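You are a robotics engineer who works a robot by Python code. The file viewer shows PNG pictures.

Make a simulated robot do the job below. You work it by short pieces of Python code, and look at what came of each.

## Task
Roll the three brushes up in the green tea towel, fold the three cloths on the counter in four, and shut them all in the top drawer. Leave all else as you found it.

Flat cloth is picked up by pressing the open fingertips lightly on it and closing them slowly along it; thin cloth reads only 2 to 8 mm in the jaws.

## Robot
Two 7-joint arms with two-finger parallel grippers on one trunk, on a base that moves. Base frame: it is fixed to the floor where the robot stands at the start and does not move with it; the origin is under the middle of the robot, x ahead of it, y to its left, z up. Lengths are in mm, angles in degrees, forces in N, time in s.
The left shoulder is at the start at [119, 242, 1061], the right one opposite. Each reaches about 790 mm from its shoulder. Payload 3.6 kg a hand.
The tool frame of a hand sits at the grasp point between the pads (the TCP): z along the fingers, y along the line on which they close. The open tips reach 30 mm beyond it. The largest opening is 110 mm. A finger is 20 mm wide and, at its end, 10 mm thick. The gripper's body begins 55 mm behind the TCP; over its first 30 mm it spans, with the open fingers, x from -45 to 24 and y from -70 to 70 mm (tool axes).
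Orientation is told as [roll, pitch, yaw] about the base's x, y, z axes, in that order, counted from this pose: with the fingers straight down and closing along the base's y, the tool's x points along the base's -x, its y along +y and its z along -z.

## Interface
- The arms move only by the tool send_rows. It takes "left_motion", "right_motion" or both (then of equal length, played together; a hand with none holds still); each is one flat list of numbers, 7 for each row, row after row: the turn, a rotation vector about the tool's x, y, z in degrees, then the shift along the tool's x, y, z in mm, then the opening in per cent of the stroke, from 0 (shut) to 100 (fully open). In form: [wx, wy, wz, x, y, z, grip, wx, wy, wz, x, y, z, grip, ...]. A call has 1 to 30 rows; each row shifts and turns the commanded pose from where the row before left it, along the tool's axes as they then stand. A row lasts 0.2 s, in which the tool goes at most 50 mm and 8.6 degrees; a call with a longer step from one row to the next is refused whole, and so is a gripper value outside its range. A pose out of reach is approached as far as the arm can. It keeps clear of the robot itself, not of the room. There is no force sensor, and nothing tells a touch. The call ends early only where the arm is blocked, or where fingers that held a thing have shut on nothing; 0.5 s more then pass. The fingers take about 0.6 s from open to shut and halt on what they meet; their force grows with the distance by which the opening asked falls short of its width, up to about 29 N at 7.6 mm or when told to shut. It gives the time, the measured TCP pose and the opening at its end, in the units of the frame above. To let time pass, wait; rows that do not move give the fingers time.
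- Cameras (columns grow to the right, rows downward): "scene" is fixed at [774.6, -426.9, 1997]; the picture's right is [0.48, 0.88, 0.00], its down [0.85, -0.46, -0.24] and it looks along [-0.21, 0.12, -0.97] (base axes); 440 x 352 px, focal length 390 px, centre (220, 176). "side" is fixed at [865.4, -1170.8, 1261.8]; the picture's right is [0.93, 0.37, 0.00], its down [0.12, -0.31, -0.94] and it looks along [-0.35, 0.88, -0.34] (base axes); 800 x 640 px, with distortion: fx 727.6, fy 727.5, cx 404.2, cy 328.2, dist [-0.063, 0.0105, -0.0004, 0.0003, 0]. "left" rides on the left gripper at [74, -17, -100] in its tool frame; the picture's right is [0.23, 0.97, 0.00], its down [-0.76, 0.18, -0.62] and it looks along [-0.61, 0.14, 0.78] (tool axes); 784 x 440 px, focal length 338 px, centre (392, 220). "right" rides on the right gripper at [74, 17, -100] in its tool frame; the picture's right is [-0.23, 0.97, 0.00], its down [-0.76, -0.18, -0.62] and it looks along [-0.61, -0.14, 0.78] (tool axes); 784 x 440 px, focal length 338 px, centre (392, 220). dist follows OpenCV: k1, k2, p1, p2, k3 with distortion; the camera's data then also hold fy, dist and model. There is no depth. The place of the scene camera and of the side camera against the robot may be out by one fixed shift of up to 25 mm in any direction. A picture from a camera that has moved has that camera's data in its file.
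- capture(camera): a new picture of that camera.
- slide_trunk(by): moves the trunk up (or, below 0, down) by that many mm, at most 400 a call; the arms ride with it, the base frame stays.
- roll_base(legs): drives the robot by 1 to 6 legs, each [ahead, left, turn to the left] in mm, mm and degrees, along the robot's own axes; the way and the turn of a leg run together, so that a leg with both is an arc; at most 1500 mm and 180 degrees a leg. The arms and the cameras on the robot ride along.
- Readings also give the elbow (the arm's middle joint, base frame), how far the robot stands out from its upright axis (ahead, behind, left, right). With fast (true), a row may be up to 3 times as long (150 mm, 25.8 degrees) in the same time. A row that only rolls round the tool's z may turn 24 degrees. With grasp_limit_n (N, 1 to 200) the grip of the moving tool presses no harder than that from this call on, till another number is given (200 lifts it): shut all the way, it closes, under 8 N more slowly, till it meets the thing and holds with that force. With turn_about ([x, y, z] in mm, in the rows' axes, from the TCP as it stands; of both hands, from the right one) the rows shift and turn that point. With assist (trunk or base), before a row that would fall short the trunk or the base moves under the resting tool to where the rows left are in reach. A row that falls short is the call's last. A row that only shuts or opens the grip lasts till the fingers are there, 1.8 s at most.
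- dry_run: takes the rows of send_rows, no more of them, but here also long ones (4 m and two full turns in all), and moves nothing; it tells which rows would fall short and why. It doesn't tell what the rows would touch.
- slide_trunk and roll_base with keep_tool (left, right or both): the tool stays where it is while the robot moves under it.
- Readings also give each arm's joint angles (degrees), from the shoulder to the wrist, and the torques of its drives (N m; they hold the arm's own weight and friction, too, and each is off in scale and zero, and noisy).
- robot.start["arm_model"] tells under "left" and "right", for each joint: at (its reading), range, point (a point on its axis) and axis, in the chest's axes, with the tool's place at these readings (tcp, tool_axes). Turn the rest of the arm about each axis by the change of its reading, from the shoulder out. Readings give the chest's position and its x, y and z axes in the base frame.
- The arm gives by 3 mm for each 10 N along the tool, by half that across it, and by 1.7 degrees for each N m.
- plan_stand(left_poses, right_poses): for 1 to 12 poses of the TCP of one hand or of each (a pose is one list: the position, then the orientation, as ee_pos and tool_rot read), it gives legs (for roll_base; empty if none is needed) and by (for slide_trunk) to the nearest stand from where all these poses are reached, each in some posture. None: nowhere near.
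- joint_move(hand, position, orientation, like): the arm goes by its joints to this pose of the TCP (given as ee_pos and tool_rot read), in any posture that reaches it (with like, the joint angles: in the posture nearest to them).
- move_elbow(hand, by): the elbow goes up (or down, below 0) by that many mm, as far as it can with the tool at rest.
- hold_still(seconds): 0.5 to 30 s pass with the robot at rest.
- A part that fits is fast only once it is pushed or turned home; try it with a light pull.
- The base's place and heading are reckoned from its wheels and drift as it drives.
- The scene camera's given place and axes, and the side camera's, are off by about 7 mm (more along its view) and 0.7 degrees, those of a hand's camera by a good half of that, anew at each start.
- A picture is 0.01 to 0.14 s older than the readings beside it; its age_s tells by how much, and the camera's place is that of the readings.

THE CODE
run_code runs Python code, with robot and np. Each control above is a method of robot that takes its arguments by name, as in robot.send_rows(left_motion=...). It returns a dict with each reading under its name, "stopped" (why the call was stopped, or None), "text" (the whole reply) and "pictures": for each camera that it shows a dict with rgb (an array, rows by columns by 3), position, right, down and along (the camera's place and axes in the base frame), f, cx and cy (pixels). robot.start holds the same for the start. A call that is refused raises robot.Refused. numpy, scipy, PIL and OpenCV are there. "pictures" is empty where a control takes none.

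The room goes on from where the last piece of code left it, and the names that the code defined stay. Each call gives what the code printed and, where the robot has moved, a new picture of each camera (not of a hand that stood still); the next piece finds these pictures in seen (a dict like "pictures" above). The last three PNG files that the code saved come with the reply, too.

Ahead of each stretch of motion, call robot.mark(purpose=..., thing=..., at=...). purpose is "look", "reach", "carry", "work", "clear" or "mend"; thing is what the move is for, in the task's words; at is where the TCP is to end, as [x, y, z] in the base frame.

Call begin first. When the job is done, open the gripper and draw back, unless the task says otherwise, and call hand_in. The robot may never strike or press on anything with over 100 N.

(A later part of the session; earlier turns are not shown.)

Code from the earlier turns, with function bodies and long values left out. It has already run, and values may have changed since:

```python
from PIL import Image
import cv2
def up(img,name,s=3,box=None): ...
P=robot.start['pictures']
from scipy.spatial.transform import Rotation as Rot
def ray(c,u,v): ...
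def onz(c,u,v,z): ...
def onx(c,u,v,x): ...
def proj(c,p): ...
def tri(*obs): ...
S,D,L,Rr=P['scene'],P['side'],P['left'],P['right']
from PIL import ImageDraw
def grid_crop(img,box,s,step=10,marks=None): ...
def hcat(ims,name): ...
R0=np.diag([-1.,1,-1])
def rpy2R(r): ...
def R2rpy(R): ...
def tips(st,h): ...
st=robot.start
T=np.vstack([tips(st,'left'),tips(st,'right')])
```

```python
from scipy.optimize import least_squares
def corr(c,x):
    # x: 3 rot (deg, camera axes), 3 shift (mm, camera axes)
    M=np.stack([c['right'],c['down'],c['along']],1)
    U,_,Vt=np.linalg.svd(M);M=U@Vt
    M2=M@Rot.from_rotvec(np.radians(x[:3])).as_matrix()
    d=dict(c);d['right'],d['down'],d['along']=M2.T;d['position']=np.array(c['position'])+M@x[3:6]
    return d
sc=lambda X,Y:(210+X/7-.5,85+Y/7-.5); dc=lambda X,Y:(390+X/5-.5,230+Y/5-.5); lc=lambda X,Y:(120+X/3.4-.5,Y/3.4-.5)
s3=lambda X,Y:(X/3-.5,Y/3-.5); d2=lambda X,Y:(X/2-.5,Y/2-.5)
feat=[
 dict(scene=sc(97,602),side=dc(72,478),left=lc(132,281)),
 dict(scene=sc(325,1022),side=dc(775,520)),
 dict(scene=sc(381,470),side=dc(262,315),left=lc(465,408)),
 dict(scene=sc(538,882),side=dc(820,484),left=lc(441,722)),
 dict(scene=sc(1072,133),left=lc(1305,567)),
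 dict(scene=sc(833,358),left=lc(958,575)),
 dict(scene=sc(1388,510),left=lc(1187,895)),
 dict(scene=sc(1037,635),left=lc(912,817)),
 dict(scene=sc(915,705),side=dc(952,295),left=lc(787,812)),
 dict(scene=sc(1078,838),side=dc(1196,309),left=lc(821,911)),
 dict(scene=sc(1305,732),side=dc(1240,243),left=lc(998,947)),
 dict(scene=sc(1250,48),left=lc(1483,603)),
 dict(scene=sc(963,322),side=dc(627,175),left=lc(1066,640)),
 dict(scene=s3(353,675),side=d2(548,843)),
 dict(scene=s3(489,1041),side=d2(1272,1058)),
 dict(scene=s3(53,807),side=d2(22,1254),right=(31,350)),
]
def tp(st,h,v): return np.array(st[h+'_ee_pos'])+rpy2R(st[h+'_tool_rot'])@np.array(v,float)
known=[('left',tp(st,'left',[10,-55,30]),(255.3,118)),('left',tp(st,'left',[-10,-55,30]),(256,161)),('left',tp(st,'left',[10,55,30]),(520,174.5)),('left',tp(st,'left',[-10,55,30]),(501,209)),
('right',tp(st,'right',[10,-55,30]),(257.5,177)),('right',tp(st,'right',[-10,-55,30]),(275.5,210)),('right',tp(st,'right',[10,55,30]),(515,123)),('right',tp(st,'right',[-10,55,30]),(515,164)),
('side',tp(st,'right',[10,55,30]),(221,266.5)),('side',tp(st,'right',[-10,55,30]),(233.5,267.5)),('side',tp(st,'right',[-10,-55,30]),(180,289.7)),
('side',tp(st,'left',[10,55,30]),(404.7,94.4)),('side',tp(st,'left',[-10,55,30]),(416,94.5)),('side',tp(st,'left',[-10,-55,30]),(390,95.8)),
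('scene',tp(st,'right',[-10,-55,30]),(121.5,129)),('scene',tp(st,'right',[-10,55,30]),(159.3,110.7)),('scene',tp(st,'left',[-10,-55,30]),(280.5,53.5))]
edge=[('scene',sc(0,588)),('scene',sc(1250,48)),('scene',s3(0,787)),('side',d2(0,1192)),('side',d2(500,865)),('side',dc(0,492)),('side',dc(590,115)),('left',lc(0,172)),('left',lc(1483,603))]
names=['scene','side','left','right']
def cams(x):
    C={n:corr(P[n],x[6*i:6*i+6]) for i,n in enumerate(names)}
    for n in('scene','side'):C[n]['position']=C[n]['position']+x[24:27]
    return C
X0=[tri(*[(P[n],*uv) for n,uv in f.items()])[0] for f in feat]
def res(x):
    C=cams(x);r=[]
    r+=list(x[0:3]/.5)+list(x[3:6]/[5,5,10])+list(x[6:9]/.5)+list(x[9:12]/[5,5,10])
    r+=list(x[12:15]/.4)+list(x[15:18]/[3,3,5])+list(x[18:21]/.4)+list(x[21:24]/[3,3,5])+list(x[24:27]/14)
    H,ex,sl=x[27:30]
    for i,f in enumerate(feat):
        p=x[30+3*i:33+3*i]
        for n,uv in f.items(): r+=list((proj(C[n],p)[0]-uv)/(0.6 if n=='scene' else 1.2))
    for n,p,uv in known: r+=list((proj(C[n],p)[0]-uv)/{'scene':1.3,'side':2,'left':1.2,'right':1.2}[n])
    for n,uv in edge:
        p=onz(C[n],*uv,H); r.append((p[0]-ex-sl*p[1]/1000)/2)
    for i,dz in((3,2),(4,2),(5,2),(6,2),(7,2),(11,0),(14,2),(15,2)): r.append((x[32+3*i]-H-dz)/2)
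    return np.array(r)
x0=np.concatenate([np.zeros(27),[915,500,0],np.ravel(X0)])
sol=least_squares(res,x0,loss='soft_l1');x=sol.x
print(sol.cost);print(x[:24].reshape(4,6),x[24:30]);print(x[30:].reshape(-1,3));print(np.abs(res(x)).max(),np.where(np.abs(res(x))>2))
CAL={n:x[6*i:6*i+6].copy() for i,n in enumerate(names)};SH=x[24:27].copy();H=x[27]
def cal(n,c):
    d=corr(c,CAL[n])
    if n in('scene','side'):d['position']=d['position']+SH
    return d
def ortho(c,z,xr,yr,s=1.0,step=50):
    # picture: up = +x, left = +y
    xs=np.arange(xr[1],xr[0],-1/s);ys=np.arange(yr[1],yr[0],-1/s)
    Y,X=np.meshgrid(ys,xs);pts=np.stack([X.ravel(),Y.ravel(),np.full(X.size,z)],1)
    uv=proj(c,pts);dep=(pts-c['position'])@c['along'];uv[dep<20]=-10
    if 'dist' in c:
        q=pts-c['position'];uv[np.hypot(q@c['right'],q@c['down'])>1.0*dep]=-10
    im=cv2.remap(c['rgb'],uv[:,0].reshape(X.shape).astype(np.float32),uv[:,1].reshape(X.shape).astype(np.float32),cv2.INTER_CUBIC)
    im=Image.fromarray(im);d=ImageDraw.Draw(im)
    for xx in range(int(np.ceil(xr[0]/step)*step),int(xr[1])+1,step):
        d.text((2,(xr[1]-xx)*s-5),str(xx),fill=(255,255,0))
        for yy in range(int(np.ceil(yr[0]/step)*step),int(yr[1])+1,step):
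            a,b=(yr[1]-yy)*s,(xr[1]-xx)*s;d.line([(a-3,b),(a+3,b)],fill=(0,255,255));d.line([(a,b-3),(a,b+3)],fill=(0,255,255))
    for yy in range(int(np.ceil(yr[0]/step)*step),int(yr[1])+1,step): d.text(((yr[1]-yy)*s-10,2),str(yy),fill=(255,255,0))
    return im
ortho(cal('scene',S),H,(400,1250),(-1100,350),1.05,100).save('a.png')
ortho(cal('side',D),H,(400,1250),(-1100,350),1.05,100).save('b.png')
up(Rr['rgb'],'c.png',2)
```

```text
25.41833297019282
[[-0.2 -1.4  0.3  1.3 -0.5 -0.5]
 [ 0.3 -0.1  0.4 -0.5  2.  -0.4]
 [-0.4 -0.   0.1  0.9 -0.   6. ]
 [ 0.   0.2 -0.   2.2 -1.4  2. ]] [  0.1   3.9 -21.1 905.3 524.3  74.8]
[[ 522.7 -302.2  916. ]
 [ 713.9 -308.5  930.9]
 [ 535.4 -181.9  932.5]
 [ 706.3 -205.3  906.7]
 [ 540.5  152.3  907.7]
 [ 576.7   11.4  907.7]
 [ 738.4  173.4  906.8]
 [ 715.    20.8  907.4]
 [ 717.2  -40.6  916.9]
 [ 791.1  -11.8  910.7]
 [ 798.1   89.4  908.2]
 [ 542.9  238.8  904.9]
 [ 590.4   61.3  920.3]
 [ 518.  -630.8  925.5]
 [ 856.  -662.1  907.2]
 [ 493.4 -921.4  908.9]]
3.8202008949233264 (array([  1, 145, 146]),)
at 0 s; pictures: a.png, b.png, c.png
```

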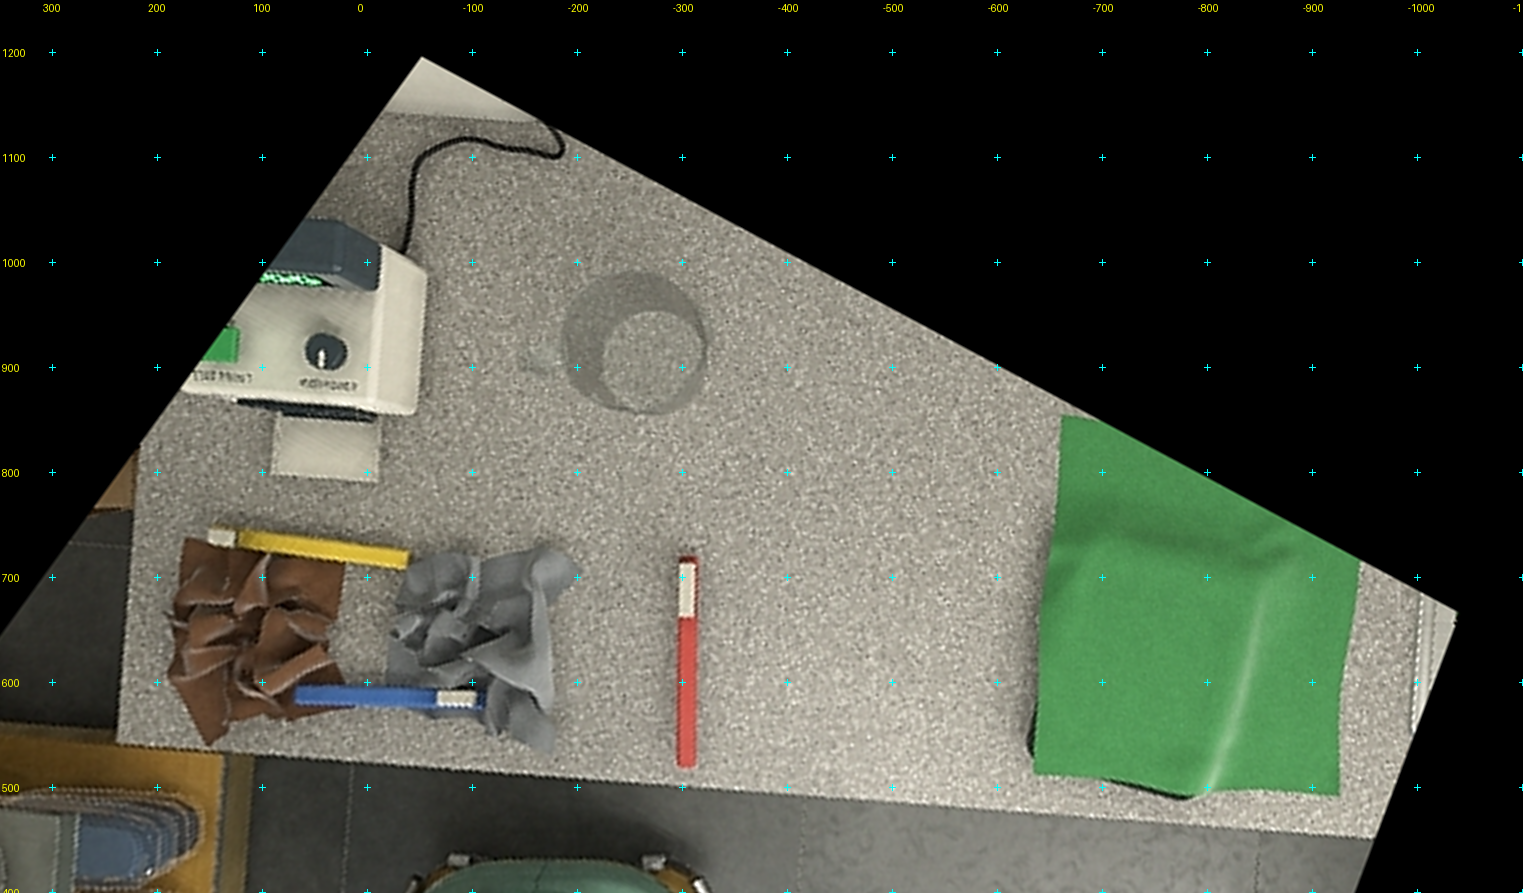

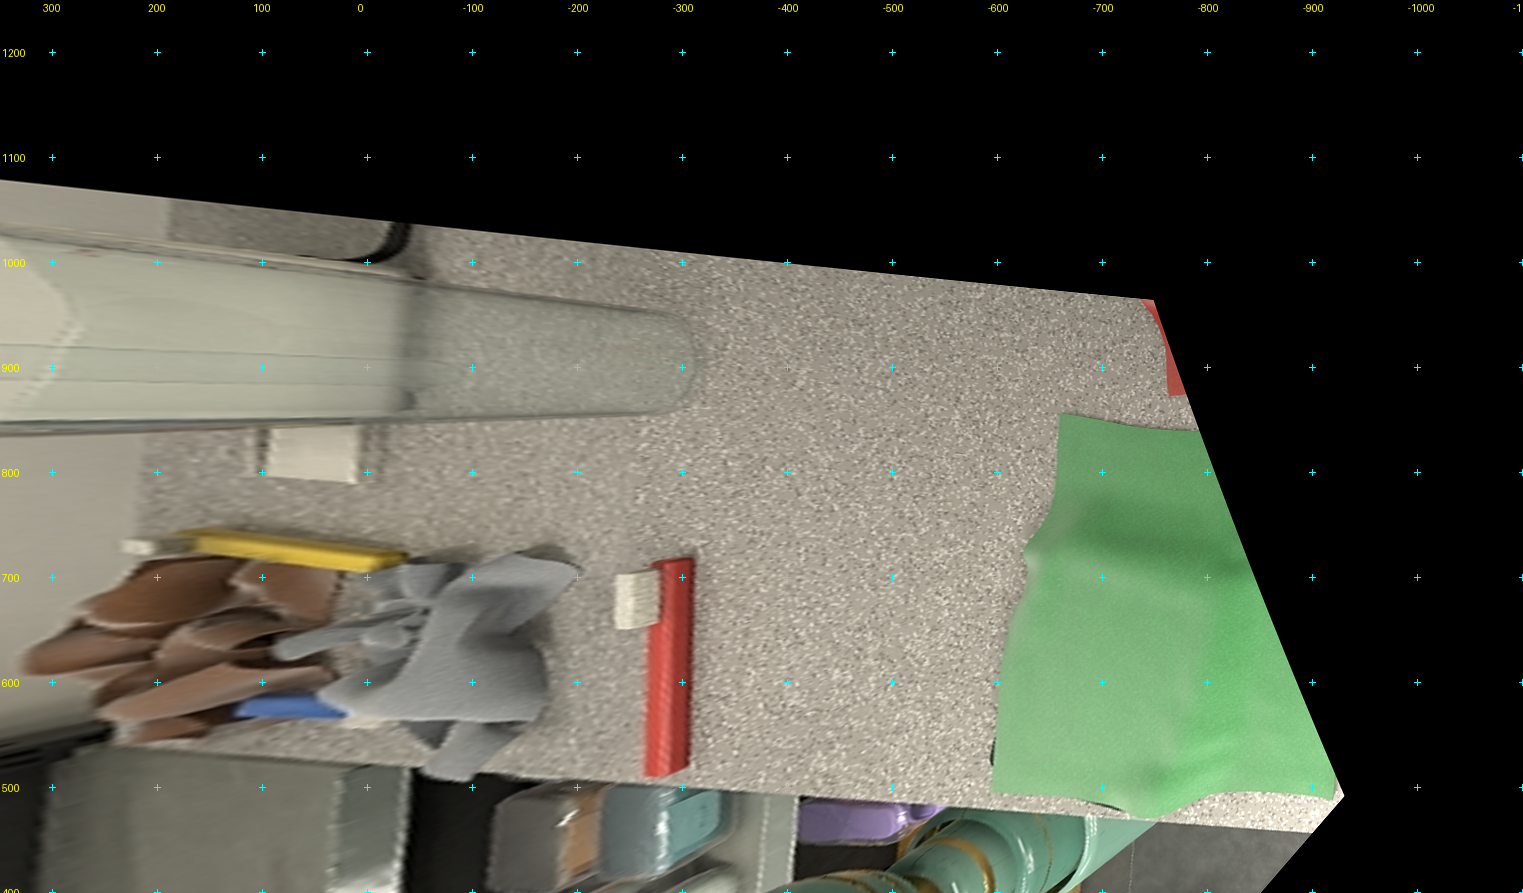

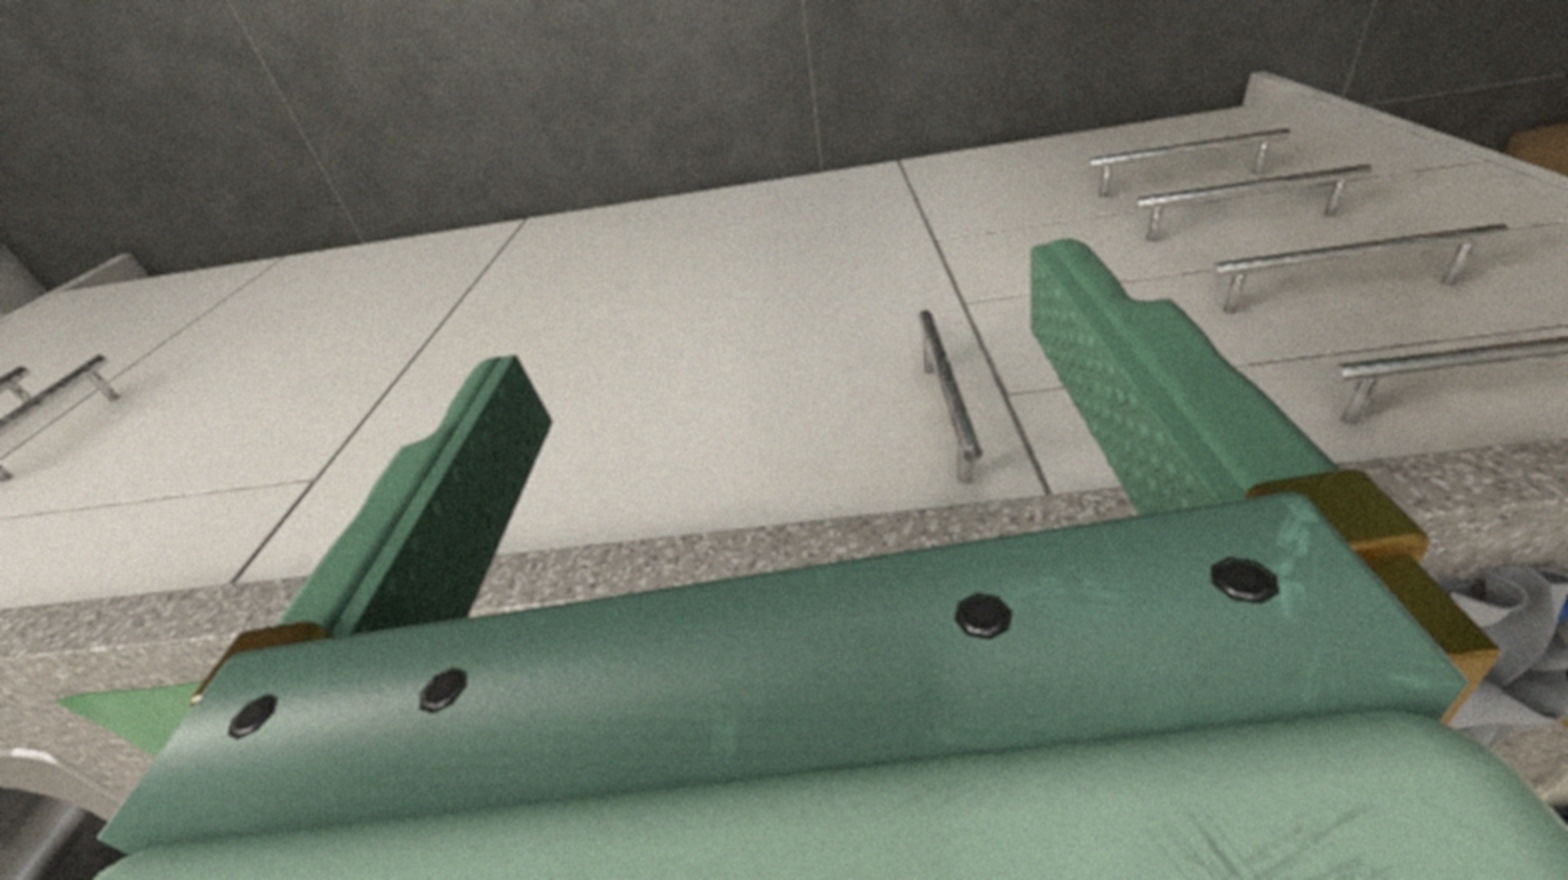

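```python
C0={n:cal(n,P[n]) for n in names}
print('top handle right end',tri((C0['left'],*lc(635,257)),(C0['right'],*d2(1343,372))))
print('top post base',tri((C0['left'],*lc(670,330)),(C0['right'],*d2(1352,420))))
print('2nd handle r',tri((C0['left'],*lc(685,180)),(C0['right'],*d2(1218,267))))
print('2nd handle l',tri((C0['left'],*lc(1027,287)),(C0['right'],*d2(1505,227))))
print('seam1',tri((C0['left'],*lc(297,187)),(C0['right'],*d2(1010,393))))
print('door handle top',tri((C0['left'],*lc(57,106)),(C0['right'],*d2(975,455))))
print('door handle bottom',tri((C0['left'],*lc(257,43)),(C0['right'],*d2(925,313))))
print('badge',tri((C0['scene'],*s3(754,158)),(C0['side'],*d2(578,660))))
print('jug rim R',onz(C0['side'],*d2(1335,482),1070),onz(C0['side'],*d2(1552,500),1070))
for z in (1040,1060,1080): print(z,onz(C0['scene'],*s3(940,878),z),onz(C0['scene'],*s3(1020,878),z),onz(C0['side'],*d2(1443,500),z))
AM=robot.start['arm_model']
def fk(h,q):
    m=AM[h];R=np.eye(3);t=np.zeros(3);pts=[];axs=[]
    for i in range(7):
        a=R@np.array(m['axis'][i]);a/=np.linalg.norm(a);p=R@np.array(m['point'][i])+t
        pts.append(p);axs.append(a)
        Ri=Rot.from_rotvec(a*np.radians(q[i]-m['at'][i])).as_matrix()
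        R=Ri@R;t=Ri@(t-p)+p
    return R@np.array(m['tcp'])+t,R@np.array(m['tool_axes']).T,np.array(pts),np.array(axs)
for h in('left','right'):
    p,R,pts,axs=fk(h,np.zeros(7));print(h,p,R,pts,np.round(axs*100),sep='\n')
for poses in ([[[700,-400,935,0,0,-94]],[[690,-540,935,0,0,86]]],):
    r=robot.plan_stand(left_poses=poses[0],right_poses=poses[1]);print(r['text'])
```

```text
top handle right end (array([ 513.5, -150.5,  792.3]), [1.1, 1.1])
top post base (array([ 547.1, -134.9,  792.5]), [3.8, 3.8])
2nd handle r (array([ 512.3, -151.7,  648.1]), [1.5, 1.5])
2nd handle l (array([525.9,  46.1, 648.3]), [1.0, 1.0])
seam1 (array([ 538.2, -325.2,  722.9]), [2.2, 2.2])
door handle top (array([ 497.3, -369.7,  825.8]), [0.3, 0.3])
door handle bottom (array([ 496.9, -370.3,  652.5]), [0.2, 0.2])
badge (array([160.8,  -1.9, 766.9]), [1.3, 1.3])
jug rim R [ 848.1 -357.7 1070. ] [ 955.3 -361.6 1070. ]
1040 [ 905.1 -275.7 1040. ] [ 934.  -222.3 1040. ] [ 908.6 -242.6 1040. ]
1060 [ 902.4 -278.8 1060. ] [ 930.6 -226.5 1060. ] [ 904.3 -335.6 1060. ]
1080 [ 899.6 -282.  1080. ] [ 927.2 -230.8 1080. ] [ 899.9 -428.6 1080. ]
left
[  19.7  241.8 -790. ]
[[-1.  0.  0.]
 [ 0.  1. -0.]
 [-0. -0. -1.]]
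[[  19.4  173.9    0.1]
 [  19.4  242.     0.1]
 [  19.4  241.9  -93.6]
 [  48.6  241.9 -311.9]
 [  19.5  241.9 -404.1]
 [  19.7  241.9 -600. ]
 [  19.7  241.9 -655. ]]
[[  -0. -100.    0.]
 [ 100.   -0.    0.]
 [  -0.    0.  100.]
 [  -0. -100.    0.]
 [  -0.    0.  100.]
 [  -0.  -87.   50.]
 [  -0.    0.  100.]]
right
[  19.8 -241.6 -789.8]
[[-1.  0.  0.]
 [ 0.  1. -0.]
 [-0. -0. -1.]]
[[  19.4 -173.4    0.2]
 [  19.4 -241.5    0.2]
 [  19.5 -241.5  -93.4]
 [  48.7 -241.6 -311.8]
 [  19.6 -241.6 -404. ]
 [  19.7 -241.7 -599.8]
 [  19.7 -241.6 -654.8]]
[[  -0. -100.    0.]
 [-100.    0.   -0.]
 [   0.   -0. -100.]
 [  -0. -100.    0.]
 [   0.   -0. -100.]
 [   0.  -87.  -50.]
 [   0.   -0. -100.]]
legs: [[225.0, -375.0, 0.0]]
by: 0.0
at 0 s; pictures: scene, side
```

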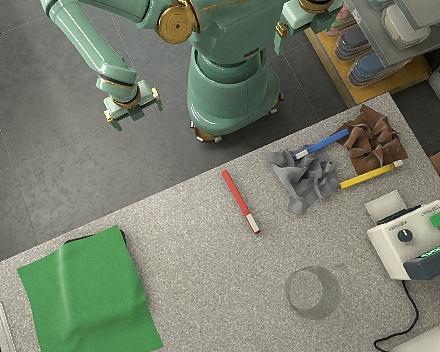

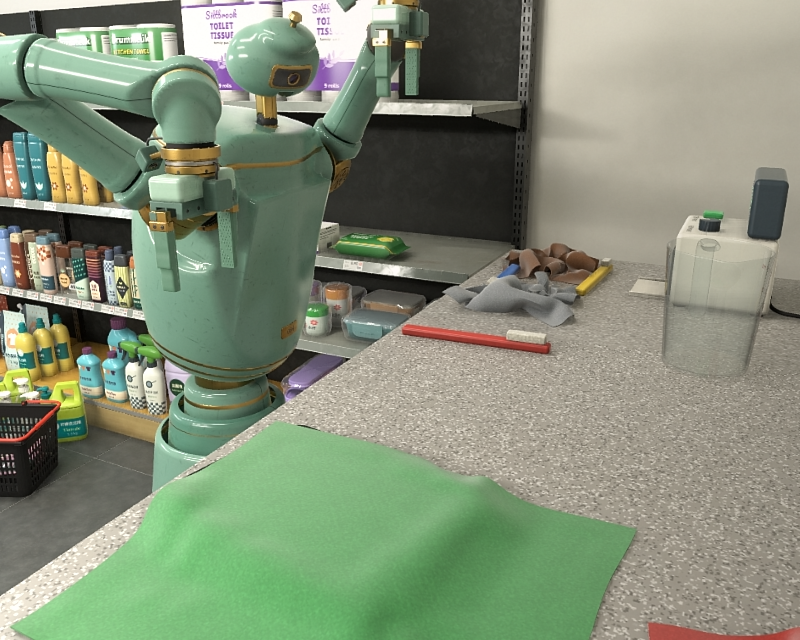

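```python
def rv2m(a,t):
    K=np.array([[0,-a[2],a[1]],[a[2],0,-a[0]],[-a[1],a[0],0]]);return np.eye(3)+np.sin(t)*K+(1-np.cos(t))*K@K
_M={h:dict(ax=np.array(AM[h]['axis'])/np.linalg.norm(AM[h]['axis'],axis=1)[:,None],pt=np.array(AM[h]['point']),at=np.array(AM[h]['at']),tcp=np.array(AM[h]['tcp']),R=np.array(AM[h]['tool_axes']).T,rg=np.array(AM[h]['range'])) for h in('left','right')}
def fk(h,q):
    m=_M[h];R=np.eye(3);t=np.zeros(3);pts=np.zeros((7,3));axs=np.zeros((7,3))
    for i in range(7):
        a=R@m['ax'][i];p=R@m['pt'][i]+t;pts[i]=p;axs[i]=a
        Ri=rv2m(a,np.radians(q[i]-m['at'][i]));R=Ri@R;t=Ri@(t-p)+p
    return R@m['tcp']+t,R@m['R'],pts,axs
def ik(h,p,R,q0,it=60,margin=3):
    q=np.array(q0,float);lo=_M[h]['rg'][:,0]+margin;hi=_M[h]['rg'][:,1]-margin
    for _ in range(it):
        pp,RR,pts,axs=fk(h,q)
        e=np.r_[(p-pp)/300,cv2.Rodrigues(R@RR.T)[0].ravel()]
        if np.linalg.norm(e)<2e-3:break
        J=np.vstack([np.cross(axs,pp-pts).T/300,axs.T]);fr=np.ones(7)
        for k in range(3):
            Jf=J*fr;dq=np.degrees(Jf.T@np.linalg.solve(Jf@Jf.T+1e-3*np.eye(6),e))
            bad=((q<=lo+1e-6)&(dq<0))|((q>=hi-1e-6)&(dq>0))
            if not bad.any():break
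            fr[bad]=0
        dq*=min(1,20/np.abs(dq).max()) if np.abs(dq).max()>0 else 1
        q=np.clip(q+dq,lo,hi)
    return q,np.linalg.norm(e)
def Rz(a):return Rot.from_euler('z',a,degrees=True).as_matrix()
def Ry(a):return Rot.from_euler('y',a,degrees=True).as_matrix()
def Rx(a):return Rot.from_euler('x',a,degrees=True).as_matrix()
def track(h,poses,q0,cp,cR):
    q=q0;out=[]
    for p,R in poses:
        q,e=ik(h,cR.T@(np.array(p)-cp),cR.T@R,q);out.append((q.copy(),e))
    return out
rng=np.random.default_rng(0)
def allsol(h,p,R,cp,cR,n=30):
    o=[]
    for _ in range(n):
        q0=rng.uniform(_M[h]['rg'][:,0]+5,_M[h]['rg'][:,1]-5)
        q,e=ik(h,cR.T@(np.array(p)-cp),cR.T@R,q0)
        if e<5e-3:o.append(q)
    return o
import time;t0=time.time()
for cz,dx,tilt in((1200,330,10),(1300,380,5),(1400,400,0)):
    cp=np.array([0,0,cz]);cR=Ry(tilt)
    print('chest',cz,dx)
    for th in(-45,0,45,60):
        R=Ry(th)@Rz(-90)@R0
        so=allsol('left',[dx,70,930],R,cp,cR,40)
        a=[q for q in so if q[5]>0];b=[q for q in so if q[5]<0]
        f=lambda a:max(a,key=lambda q:np.min(np.minimum(q-_M['left']['rg'][:,0],_M['left']['rg'][:,1]-q))) if a else None
        print(th,len(a),f(a),len(b),f(b))
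print(time.time()-t0)
```

```text
chest 1200 330
-45 3 [ 13.6   5.8 -47.9 136.  109.  125.9  82.2] 5 [   6.    -1.8  -42.2  136.     7.7 -117.2  -24.2]
0 4 [  85.1   27.1  -88.9  117.2 -140.3  110.8  143.8] 7 [  63.3   22.5  -65.5  117.1  119.9 -144.8   49.5]
45 3 [  94.7   16.6 -107.2   80.7  -89.4  113.4  111.9] 0 None
60 5 [  80.1   13.1  -89.8   66.5 -116.2  148.    90.4] 2 [ 106.9   -0.8 -144.    66.5 -154.5 -115.2  -18.7]
chest 1300 380
-45 8 [  7.2   9.1 -43.8 116.  128.5  94.1 106. ] 6 [  41.1   26.4  -81.5  115.9   29.3 -107.5   26.8]
0 12 [  82.7   21.5 -107.9   98.1 -129.2   83.   147.3] 6 [ 73.   23.4 -95.5  98.2  96.3 -94.9  16.5]
45 3 [  79.1    3.1 -114.    46.9  -93.5  116.9   90. ] 6 [  62.5    3.9  -71.7   46.8  145.8 -147.3   13.8]
60 0 None 0 None
chest 1400 400
-45 2 [ -3.8   0.2 -32.9  94.6 132.8  64.1 114.2] 7 [ 29.6  22.1 -81.3  94.5  11.6 -84.1  20.3]
0 8 [  55.4   17.3  -92.7   78.1 -145.6   85.1  132.1] 14 [  33.2   11.5  -57.2   78.1   68.1 -108.2   -5.3]
45 0 None 0 None
60 0 None 0 None
4.000652074813843
at 0 s; pictures: none, as the robot has not moved
```

```python
ANG=-4.28
RW=Rz(ANG);OW=np.array([524.3,0,0])
def W(u,v,z): return OW+RW@np.array([u,v,z],float)
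def Wi(p): return RW.T@(np.array(p,float)-OW)
def show(r):
    global last;last=r
    print('t',r['t'],'stopped',r['stopped'])
    for h in('left','right'):
        print(h,'uvz',Wi(r[h+'_ee_pos']),'rot',np.array(r[h+'_tool_rot']),'grip',r[h+'_grip_width'],'q',np.array(r[h+'_joint angles']),'tq',r[h+'_joint torques'])
robot.mark(purpose='reach',thing='green tea towel',at=list(map(float,W(30,-900,1030))))
r=robot.slide_trunk(by=170,keep_tool='both');print(r['text'])
```

```text
t: 3.2
left_ee_pos: [413.1, -41.0, 1238.0]
left_tool_rot: [0.0, 0.7, -0.1]
left_grip_width: 109.9
left_joint angles: [129.1, 3.6, -95.6, 81.0, -93.4, 112.8, -140.8]
left_joint torques: [13.04, 3.17, 6.08, -4.01, 0.09, 0.13, -0.15]
left_elbow: [322.9, 233.2, 1402.1]
right_ee_pos: [301.8, -441.0, 1028.9]
right_tool_rot: [-0.1, 0.3, 0.2]
right_grip_width: 109.9
right_joint angles: [26.9, 108.7, -35.4, 128.3, 119.3, -81.7, 51.4]
right_joint torques: [5.05, 10.01, 5.83, -1.01, -0.03, 0.09, -0.02]
right_elbow: [50.8, -542.8, 1320.9]
trunk travel left (down, up): [-349.0, 414.0]
robot x, y, heading: [-1.3, 0.3, 0.0]
stands out: [470.0, 270.0, 300.0, 620.0]
chest position: [39.2, 0.0, 1236.0]
chest axes: [[0.9942, 0.0001, -0.1075], [-0.0001, 1.0, 0.0002], [0.1075, -0.0002, 0.9942]]
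at 3 s; pictures: scene, side
```

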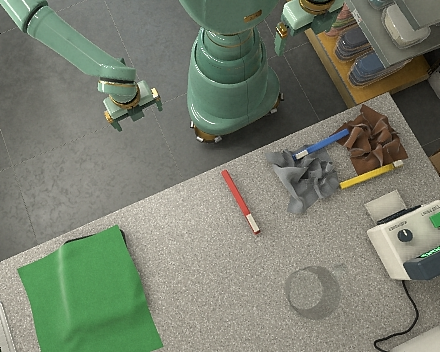

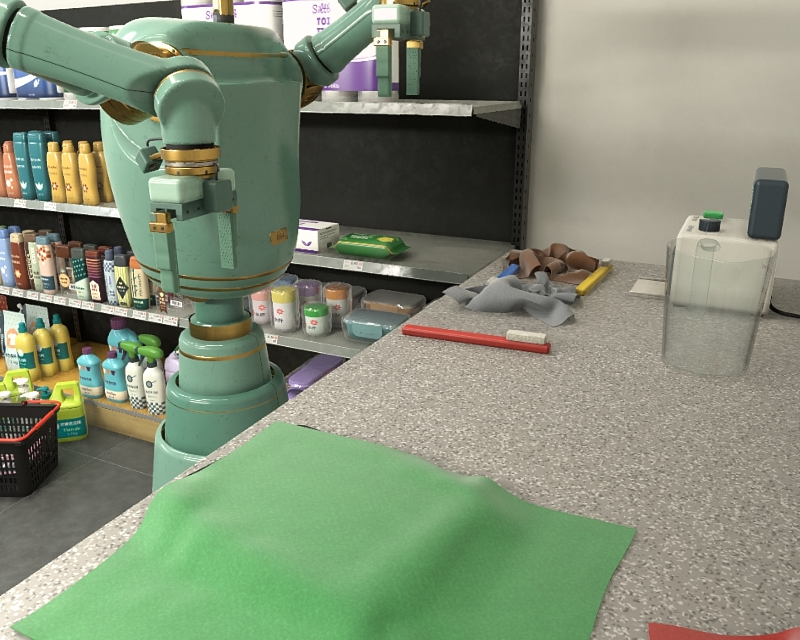

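```python
def leg_to(r,target,heading):
    x0,y0,h0=r['robot x, y, heading'];d=Rz(-h0)[:2,:2]@(np.array(target[:2])-[x0,y0]);th=np.radians(heading-h0)
    if abs(th)>1e-4:
        V=np.array([[np.sin(th),-(1-np.cos(th))],[1-np.cos(th),np.sin(th)]])/th;d=np.linalg.solve(V,d)
    return [float(d[0]),float(d[1]),float(heading-h0)]
lg=leg_to(r,W(-285,-480,0),ANG);print(lg)
r=robot.roll_base(legs=[lg]);print(r['text']);show(r)
```

```text
[222.5712914507557, -449.8006882919305, -4.28]
t: 6.6
left_ee_pos: [615.4, -536.4, 1238.2]
left_tool_rot: [0.1, 0.7, -4.4]
left_grip_width: 109.9
left_joint angles: [129.1, 3.6, -95.6, 80.9, -93.4, 112.8, -140.8]
left_joint torques: [12.63, 3.17, 6.09, -4.32, 0.06, 0.04, -0.2]
left_elbow: [546.0, -256.1, 1402.0]
right_ee_pos: [475.0, -926.7, 1029.2]
right_tool_rot: [-0.1, 0.2, -4.0]
right_grip_width: 109.9
right_joint angles: [26.9, 108.8, -35.4, 128.4, 119.4, -81.7, 51.4]
right_joint torques: [4.56, 9.81, 5.62, -1.46, 0.1, -0.01, -0.05]
right_elbow: [217.0, -1008.9, 1320.8]
trunk travel left (down, up): [-349.0, 414.0]
robot x, y, heading: [206.9, -464.2, -4.1]
stands out: [470.0, 280.0, 300.0, 620.0]
chest position: [245.8, -467.8, 1236.0]
chest axes: [[0.9915, -0.0734, -0.1075], [0.074, 0.9973, 0.0007], [0.1071, -0.0087, 0.9942]]
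t 6.6 stopped None
left uvz [ 130.9 -528.1 1238.2] rot [ 0.1  0.7 -4.4] grip 109.9 q [ 129.1    3.6  -95.6   80.9  -93.4  112.8 -140.8] tq [12.63, 3.17, 6.09, -4.32, 0.06, 0.04, -0.2]
right uvz [  20.  -927.8 1029.2] rot [-0.1  0.2 -4. ] grip 109.9 q [ 26.9 108.8 -35.4 128.4 119.4 -81.7  51.4] tq [4.56, 9.81, 5.62, -1.46, 0.1, -0.01, -0.05]
at 7 s; pictures: scene, right, left, side
```

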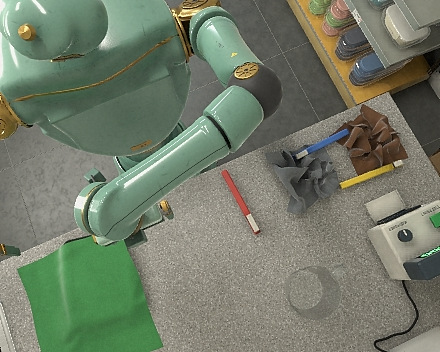

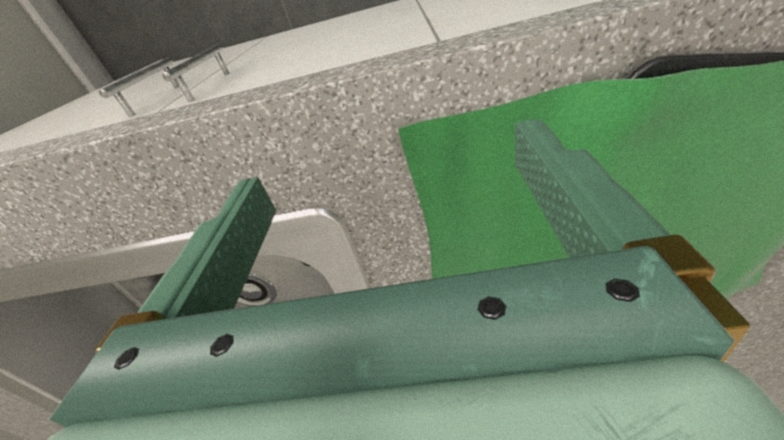

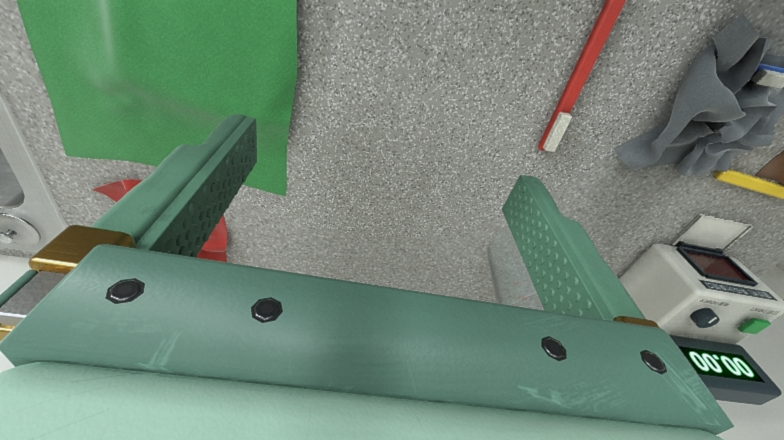

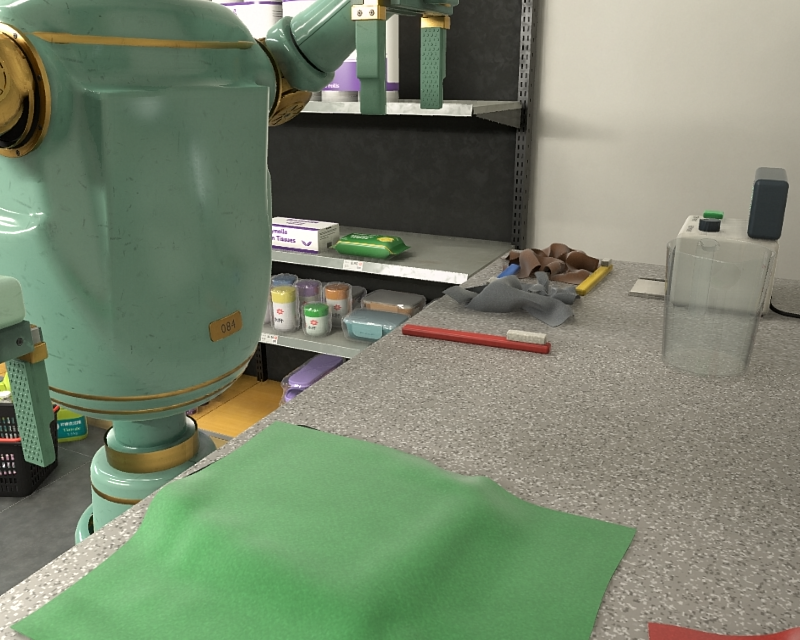

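```python
def orthoW(c,z,ur,vr,s=1.0,step=50,raw=False):
    us=np.arange(ur[1],ur[0],-1/s);vs=np.arange(vr[1],vr[0],-1/s)
    V,U=np.meshgrid(vs,us);pts=np.stack([U.ravel(),V.ravel(),np.full(U.size,z)],1)@RW.T+OW
    uv=proj(c,pts);q=pts-c['position'];dep=q@c['along'];uv[dep<20]=-10
    if 'dist' in c: uv[np.hypot(q@c['right'],q@c['down'])>1.0*dep]=-10
    im=cv2.remap(c['rgb'],uv[:,0].reshape(U.shape).astype(np.float32),uv[:,1].reshape(U.shape).astype(np.float32),cv2.INTER_CUBIC)
    if raw:return im
    im=Image.fromarray(im);d=ImageDraw.Draw(im)
    for xx in range(int(np.ceil(ur[0]/step)*step),int(ur[1])+1,step):
        d.text((2,(ur[1]-xx)*s-5),str(xx),fill=(255,255,0))
        for yy in range(int(np.ceil(vr[0]/step)*step),int(vr[1])+1,step):
            a,b=(vr[1]-yy)*s,(ur[1]-xx)*s;d.line([(a-3,b),(a+3,b)],fill=(0,255,255));d.line([(a,b-3),(a,b+3)],fill=(0,255,255))
    for yy in range(int(np.ceil(vr[0]/step)*step),int(vr[1])+1,step): d.text(((vr[1]-yy)*s-10,2),str(yy),fill=(255,255,0))
    return im
P1={k:dict(v) for k,v in seen.items()};st1=r
C1={n:cal(n,P1[n]) for n in names}
def uvz(c,u,v,z): return Wi(onz(c,u,v,z))
print('c2',uvz(C1['left'],286,195,907),Wi([856,-662,907]))
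print('c4',uvz(C1['left'],65,155,907))
print('c3',uvz(C1['right'],399,128,907),Wi([493.4,-921.4,908.9]))
print('greyB',uvz(C1['left'],616,148,907),Wi([706.3,-205.3,906.7]))
print('paper',uvz(C1['left'],702,214,910),Wi([791.1,-11.8,910.7]))
print('edge',uvz(C1['right'],200,117,905),uvz(C1['right'],500,38,905))
T=tips(r,'left');T2=tips(r,'right')
hcat([grid_crop(P1['side']['rgb'],(345,50,455,125),7,marks=proj(C1['side'],T)),grid_crop(P1['side']['rgb'],(0,400,80,475),7,marks=proj(C1['side'],T2))],'a.png')
orthoW(C1['left'],H,(50,650),(-1100,100),1.25).save('b.png')
orthoW(C1['right'],H,(-30,250),(-1100,-550),2.5).save('c.png')
```

```text
c2 [ 378.4 -634.9  907. ] [ 380.2 -635.4  907. ]
c4 [ 377.8 -937.4  907. ]
c3 [  41.  -924.2  907. ] [  38.  -921.1  908.9]
greyB [ 198.2 -192.5  907. ] [ 196.8 -191.1  906.7]
paper [268.    9.9 910. ] [266.9   8.1 910.7]
edge [    4.5 -1053.8   905. ] [   0.7 -854.9  905. ]
at 7 s; pictures: a.png, b.png, c.png
```

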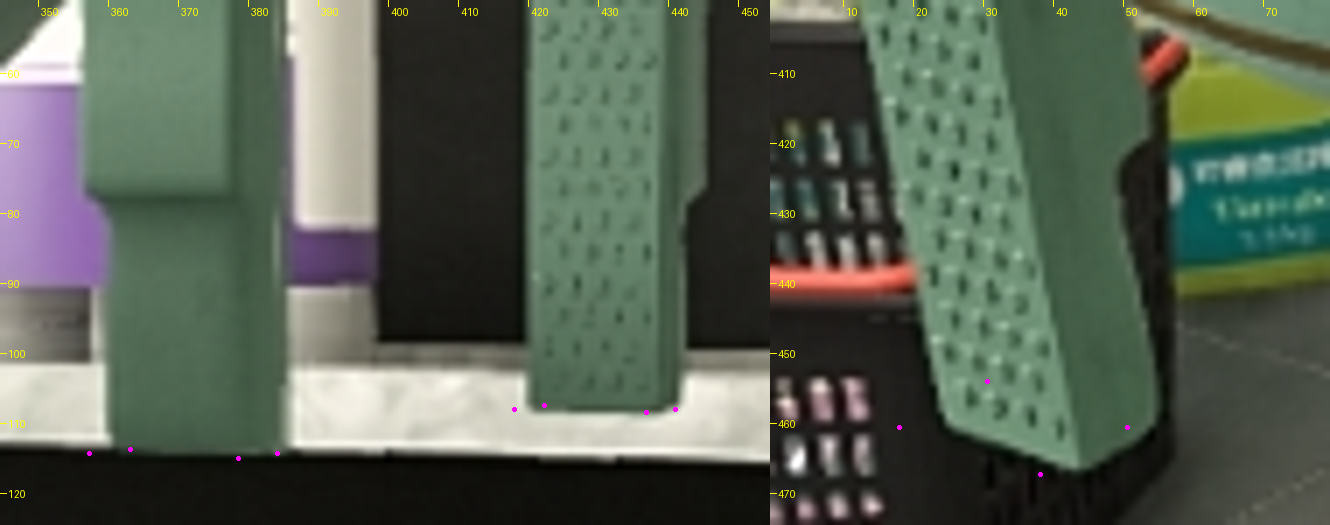

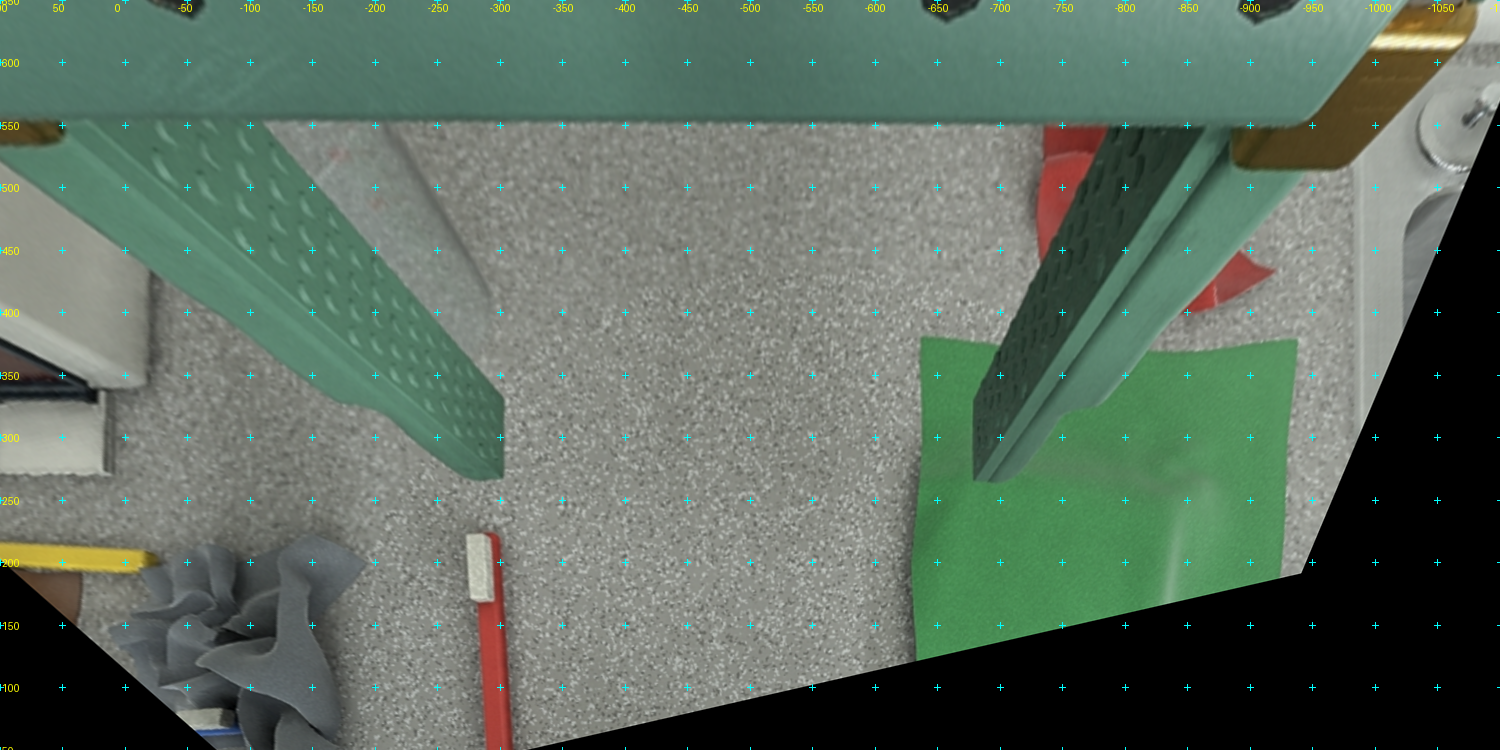

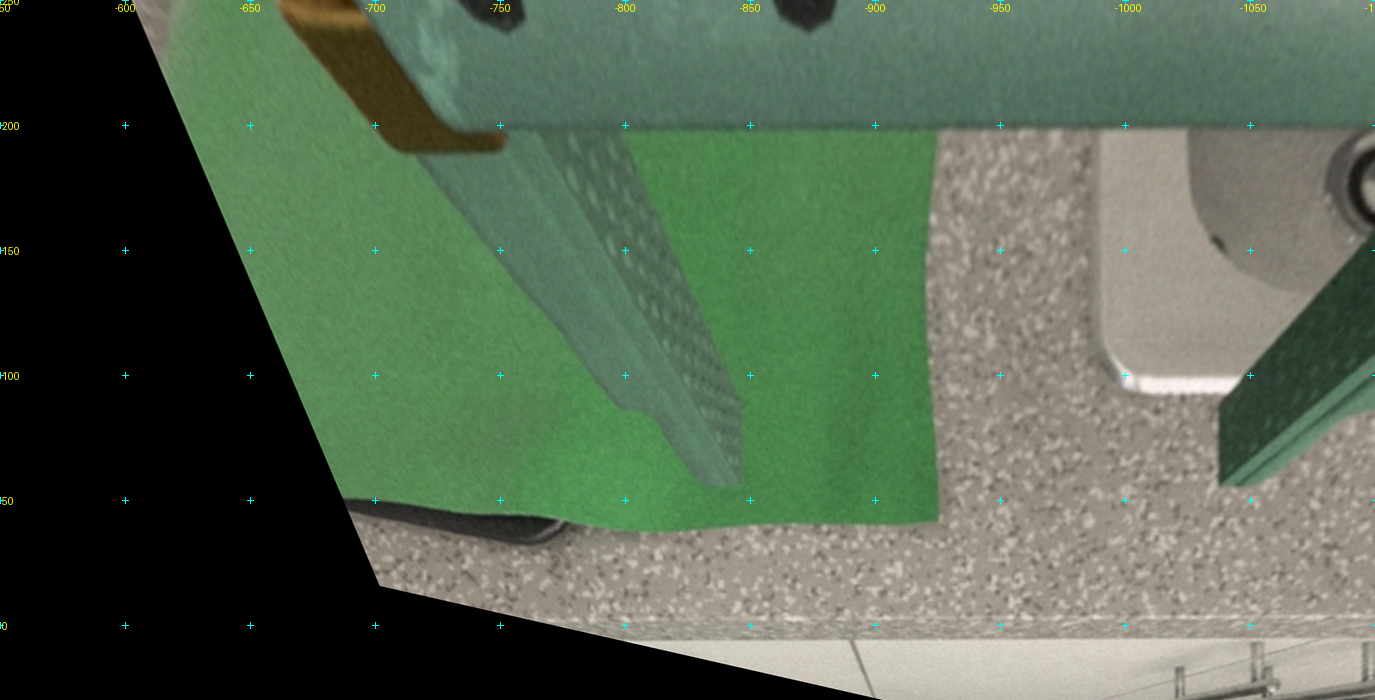

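```python
def ori(yaw=0,tv=0,tu=0):
    # yaw about z in the counter frame, then tilt about v (tv>0: fingers point back to the robot), then about u (tu>0: fingers point to the left)
    return RW@Rx(tu)@Ry(tv)@Rz(yaw)@R0
def chest(r): return np.array(r['chest position']),np.array(r['chest axes']).T
cp,cR=chest(r)
def marg(h,q):return np.min(np.minimum(q-_M[h]['rg'][:,0],_M[h]['rg'][:,1]-q))
def fam(h,uvz_,R,n=60):
    so=allsol(h,W(*uvz_),R,cp,cR,n)
    for sg in(1,-1):
        a=sorted([q for q in so if q[5]*sg>0],key=lambda q:-marg(h,q))
        for q in a[:3]: print('   ',sg,q,'elbow',Wi(cp+cR@fk(h,q)[2][3]))
for nm,h,p,R in [('L c1 hover','left',(66,-648,1050),ori(-90)),('L c1','left',(66,-648,955),ori(-90)),('L high','left',(250,-335,1230),ori(-90,-40)),('L laid','left',(60,-335,935),ori(-90)),('R c3','right',(66,-908,935),ori(90)),('R laid','right',(60,-600,935),ori(90))]:
    print(nm);fam(h,p,R)
```

```text
L c1 hover
    1 [  99.   -15.9  -91.5   80.4 -120.9  106.9  152.2] elbow [  68.2 -358.6 1247.8]
    1 [ 103.8  -16.2  -96.    80.4 -112.2  100.1  154.9] elbow [  65.8 -360.  1269.8]
    1 [  86.3  -16.8  -79.6   80.5 -146.5  126.5  140.5] elbow [  63.4 -362.7 1189.4]
    -1 [  93.4  -16.   -86.3   80.4  124.9 -115.1   44.4] elbow [  68.1 -359.  1222.2]
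    -1 [  91.9  -16.1  -84.9   80.4  124.4 -117.3   45.5] elbow [  67.5 -359.6 1215.3]
    -1 [  88.7  -16.4  -82.    80.5  123.5 -122.4   48. ] elbow [  65.6 -361.1 1200.6]
L c1
    1 [  78.6  -15.9  -89.5   77.8 -144.   111.6  147. ] elbow [  55.  -358.6 1146.3]
    1 [  75.6  -16.   -86.5   77.9 -150.   116.   143.7] elbow [  50.4 -358.8 1133.1]
    1 [  83.7  -16.1  -94.6   77.7 -134.3  104.4  151.8] elbow [  60.8 -359.5 1169. ]
    -1 [  68.3  -16.9  -79.3   77.7  104.1 -126.5   43.7] elbow [  35.5 -363.2 1103.2]
    -1 [  92.7  -17.5 -103.6   77.7  116.8  -92.    33. ] elbow [  64.6 -365.9 1209.9]
    -1 [  62.5  -18.2  -73.5   77.7  101.7 -135.1   45.8] elbow [  20.4 -369.2 1081.6]
L high
    1 [ 116.1   39.1  -87.6  110.8 -140.7  103.8  129.5] elbow [  20.7  -71.  1324.4]
    1 [ 80.9  24.6 -42.2 110.8 156.7 157.9  74.7] elbow [  63.6 -133.  1178.4]
    1 [ 81.5  25.2 -43.  110.8 158.9 156.3  76.8] elbow [  63.1 -130.4 1181.2]
    -1 [ 102.3   37.   -70.6  110.8  105.  -119.5   18.2] elbow [  39.4  -79.3 1272.6]
    -1 [  96.    34.8  -62.6  110.8  105.9 -127.9   20.5] elbow [  47.3  -88.2 1247.1]
    -1 [ 114.4   39.   -85.5  110.8  104.3 -105.6   15. ] elbow [  23.1  -71.2 1318. ]
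L laid
    1 [  58.7   41.6  -71.7  127.9 -160.1  124.3  125.9] elbow [ -18.3  -58.7 1088.3]
    1 [  58.2   41.5  -71.3  127.8 -160.6  124.8  125.5] elbow [ -19.1  -59.1 1086.8]
    1 [ 116.1   28.6 -136.5  127.8 -114.3   59.2  169. ] elbow [  50.  -113.2 1311.1]
    -1 [  73.2   43.5  -87.9  127.8  103.2 -108.5   28.9] elbow [   3.5  -51.4 1139.1]
    -1 [  75.    43.5  -89.9  127.8  102.9 -106.6   28.5] elbow [   6.   -51.3 1145.5]
    -1 [  81.    43.3  -96.5  127.8  101.9 -100.7   27.3] elbow [  13.8  -52.2 1166.5]
R c3
    1 [  78.3   86.1  -92.9  118.5 -126.4   86.1   99.2] elbow [ -175.8 -1038.   1217.1]
    1 [ 105.2   85.5 -121.2  118.5 -124.4   83.4  100.6] elbow [ -172.1 -1037.8  1226.8]
    1 [   7.5   77.6  -14.5  118.5 -139.   102.1   89.3] elbow [ -193.2 -1031.8  1160.3]
    -1 [ 15.8  81.7 -25.6 118.5 104.1 -96.1 -28.5] elbow [ -187.7 -1035.6  1181.5]
    -1 [ 101.8   85.6 -117.5  118.5  103.7  -83.8  -31.2] elbow [ -172.6 -1037.8  1225.3]
    -1 [-36.  102.7  13.9 118.5 103.9 -70.7 -34.2] elbow [ -151.5 -1031.5  1270.8]
R laid
    1 [  70.6   35.7  -85.1  124.9 -150.6  114.3  140. ] elbow [  21.7 -887.  1119.5]
    1 [  69.9   35.6  -84.4  124.9 -151.3  115.1  139.3] elbow [  20.6 -886.8 1116.9]
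    1 [  65.3   35.1  -79.4  124.9 -156.3  120.7  134.6] elbow [  12.8 -884.5 1099.2]
    -1 [  88.4   34.4 -104.4  124.9  102.   -94.    31.2] elbow [  46.5 -881.8 1190. ]
    -1 [  56.3   33.   -69.7  124.9  109.3 -132.7   40.8] elbow [  -4.5 -875.7 1064.5]
    -1 [  49.4   30.4  -62.2  124.9  113.2 -143.8   45.1] elbow [ -19.9 -864.3 1037.9]
at 7 s; pictures: none, as the robot has not moved
```

```python
from scipy.interpolate import PchipInterpolator
from scipy.spatial.transform import Slerp
CMD={}
def sync(r,hands=('left','right')):
    for h in hands:
        g=CMD[h][2] if h in CMD else r[h+'_grip_width']
        CMD[h]=(np.array(r[h+'_ee_pos'],float),rpy2R(r[h+'_tool_rot']),g)
def sample(h,wps):
    # wps: (rows, uvz or None, R or None, opening in mm or None)
    p,R,g=CMD[h];ts=[0];ps=[p];Rs=[R];gs=[g]
    for n,q,Rq,gq in wps:
        ts.append(ts[-1]+n);ps.append(W(*q) if q is not None else ps[-1]);Rs.append(Rq if Rq is not None else Rs[-1]);gs.append(gq if gq is not None else gs[-1])
    t=np.arange(1,int(round(ts[-1]))+1).astype(float);tt=np.r_[-1.,ts,ts[-1]+1.]
    pad=lambda a:np.array([a[0]]+list(a)+[a[-1]])
    pw=np.array([Wi(q) for q in ps])
    Pp=PchipInterpolator(tt,pad(pw))(t);Pl=np.stack([np.interp(t,ts,pw[:,i]) for i in range(3)],1)
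    Pp=(0.7*Pp+0.3*Pl)@RW.T+OW
    Rr_=Slerp(ts,Rot.from_matrix(np.array(Rs)))(np.clip(t,0,ts[-1])).as_matrix()
    G=np.interp(t,ts,gs)
    return list(zip(Pp,Rr_,G))
def torows(start,seq):
    p,R,_=start;rows=[]
    for q,Rq,g in seq:
        rows.append(list(Rot.from_matrix(R.T@Rq).as_rotvec(degrees=True))+list(R.T@(q-p))+[float(np.clip(g/1.1,0,100))]);p,R=q,Rq
    return np.array(rows)
def go(left=None,right=None,dry=False,quiet=False,**kw):
    seqs={h:sample(h,w) for h,w in(('left',left),('right',right)) if w}
    n=max(len(s) for s in seqs.values())
    for h in seqs: seqs[h]+= [seqs[h][-1]]*(n-len(seqs[h]))
    rows={h:torows(CMD[h],s) for h,s in seqs.items()}
    for h,a in rows.items():
        mr=np.linalg.norm(a[:,:3],axis=1).max();ms=np.linalg.norm(a[:,3:6],axis=1).max()
        if dry or mr>8.6 or ms>50: print(h,'rows',n,'max turn',round(mr,1),'max step',round(ms,1))
        if not dry: assert ms<=50 and all((np.linalg.norm(w[:3])<=8.6) for w in a)
    if dry:
        k=int(np.ceil(n/30))
        if k>1: rows={h:torows(CMD[h],s[::-1][::k][::-1]) for h,s in seqs.items()}
        r=robot.dry_run(**{h+'_motion':[float(v) for v in a.ravel()] for h,a in rows.items()});print(r['text']);return r
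    for i in range(0,n,30):
        r=robot.send_rows(**{h+'_motion':[float(v) for v in a[i:i+30].ravel()] for h,a in rows.items()},**kw)
        for h in seqs: CMD[h]=seqs[h][min(i+29,n-1)]
        if r['stopped']:
            print('STOPPED',r['stopped'],r['text']);sync(r,list(seqs));break
    global last;last=r
    if not quiet: show(r)
    for h in seqs:
        e=RW.T@(np.array(r[h+'_ee_pos'])-CMD[h][0]);a=Rot.from_matrix(CMD[h][1].T@rpy2R(r[h+'_tool_rot'])).magnitude()
        print(h,'lag',e,round(np.degrees(a),1))
    return r
def mark(purpose,thing,q): robot.mark(purpose=purpose,thing=thing,at=[float(v) for v in W(*q)])
def jm(h,q,R,like=None):
    kw={} if like is None else dict(like=[float(v) for v in like])
    r=robot.joint_move(hand=h,position=[float(v) for v in W(*q)],orientation=[float(v) for v in R2rpy(R)],**kw)
    g=CMD[h][2];CMD[h]=(W(*q),R,g)
    if r['stopped']: print(r['text']);sync(r,[h])
    show(r);return r
sync(r)
mark('reach','green tea towel',(66,-648,1040))
try:
    r=jm('left',(66,-648,1040),ori(-90),[93,-16,-88,80,123,-112,43])
except robot.Refused as e: print('refused',e)
```

```text
t 11.3 stopped None
left uvz [  66.3 -648.3 1039.8] rot [  0.1   0.  -94.3] grip 109.9 q [  93.3  -16.   -88.3   80.2  123.6 -112.3   42.8] tq [11.67, -0.82, 6.81, -0.59, 0.09, -0.07, -0.14]
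right uvz [  19.8 -927.5 1029.7] rot [-0.1  0.2 -4. ] grip 109.9 q [ 26.8 108.7 -35.4 128.3 119.2 -81.6  51.4] tq [4.19, 9.22, 5.4, -1.64, -0.08, 0.05, 0.04]
at 11 s; pictures: scene, left, side
```

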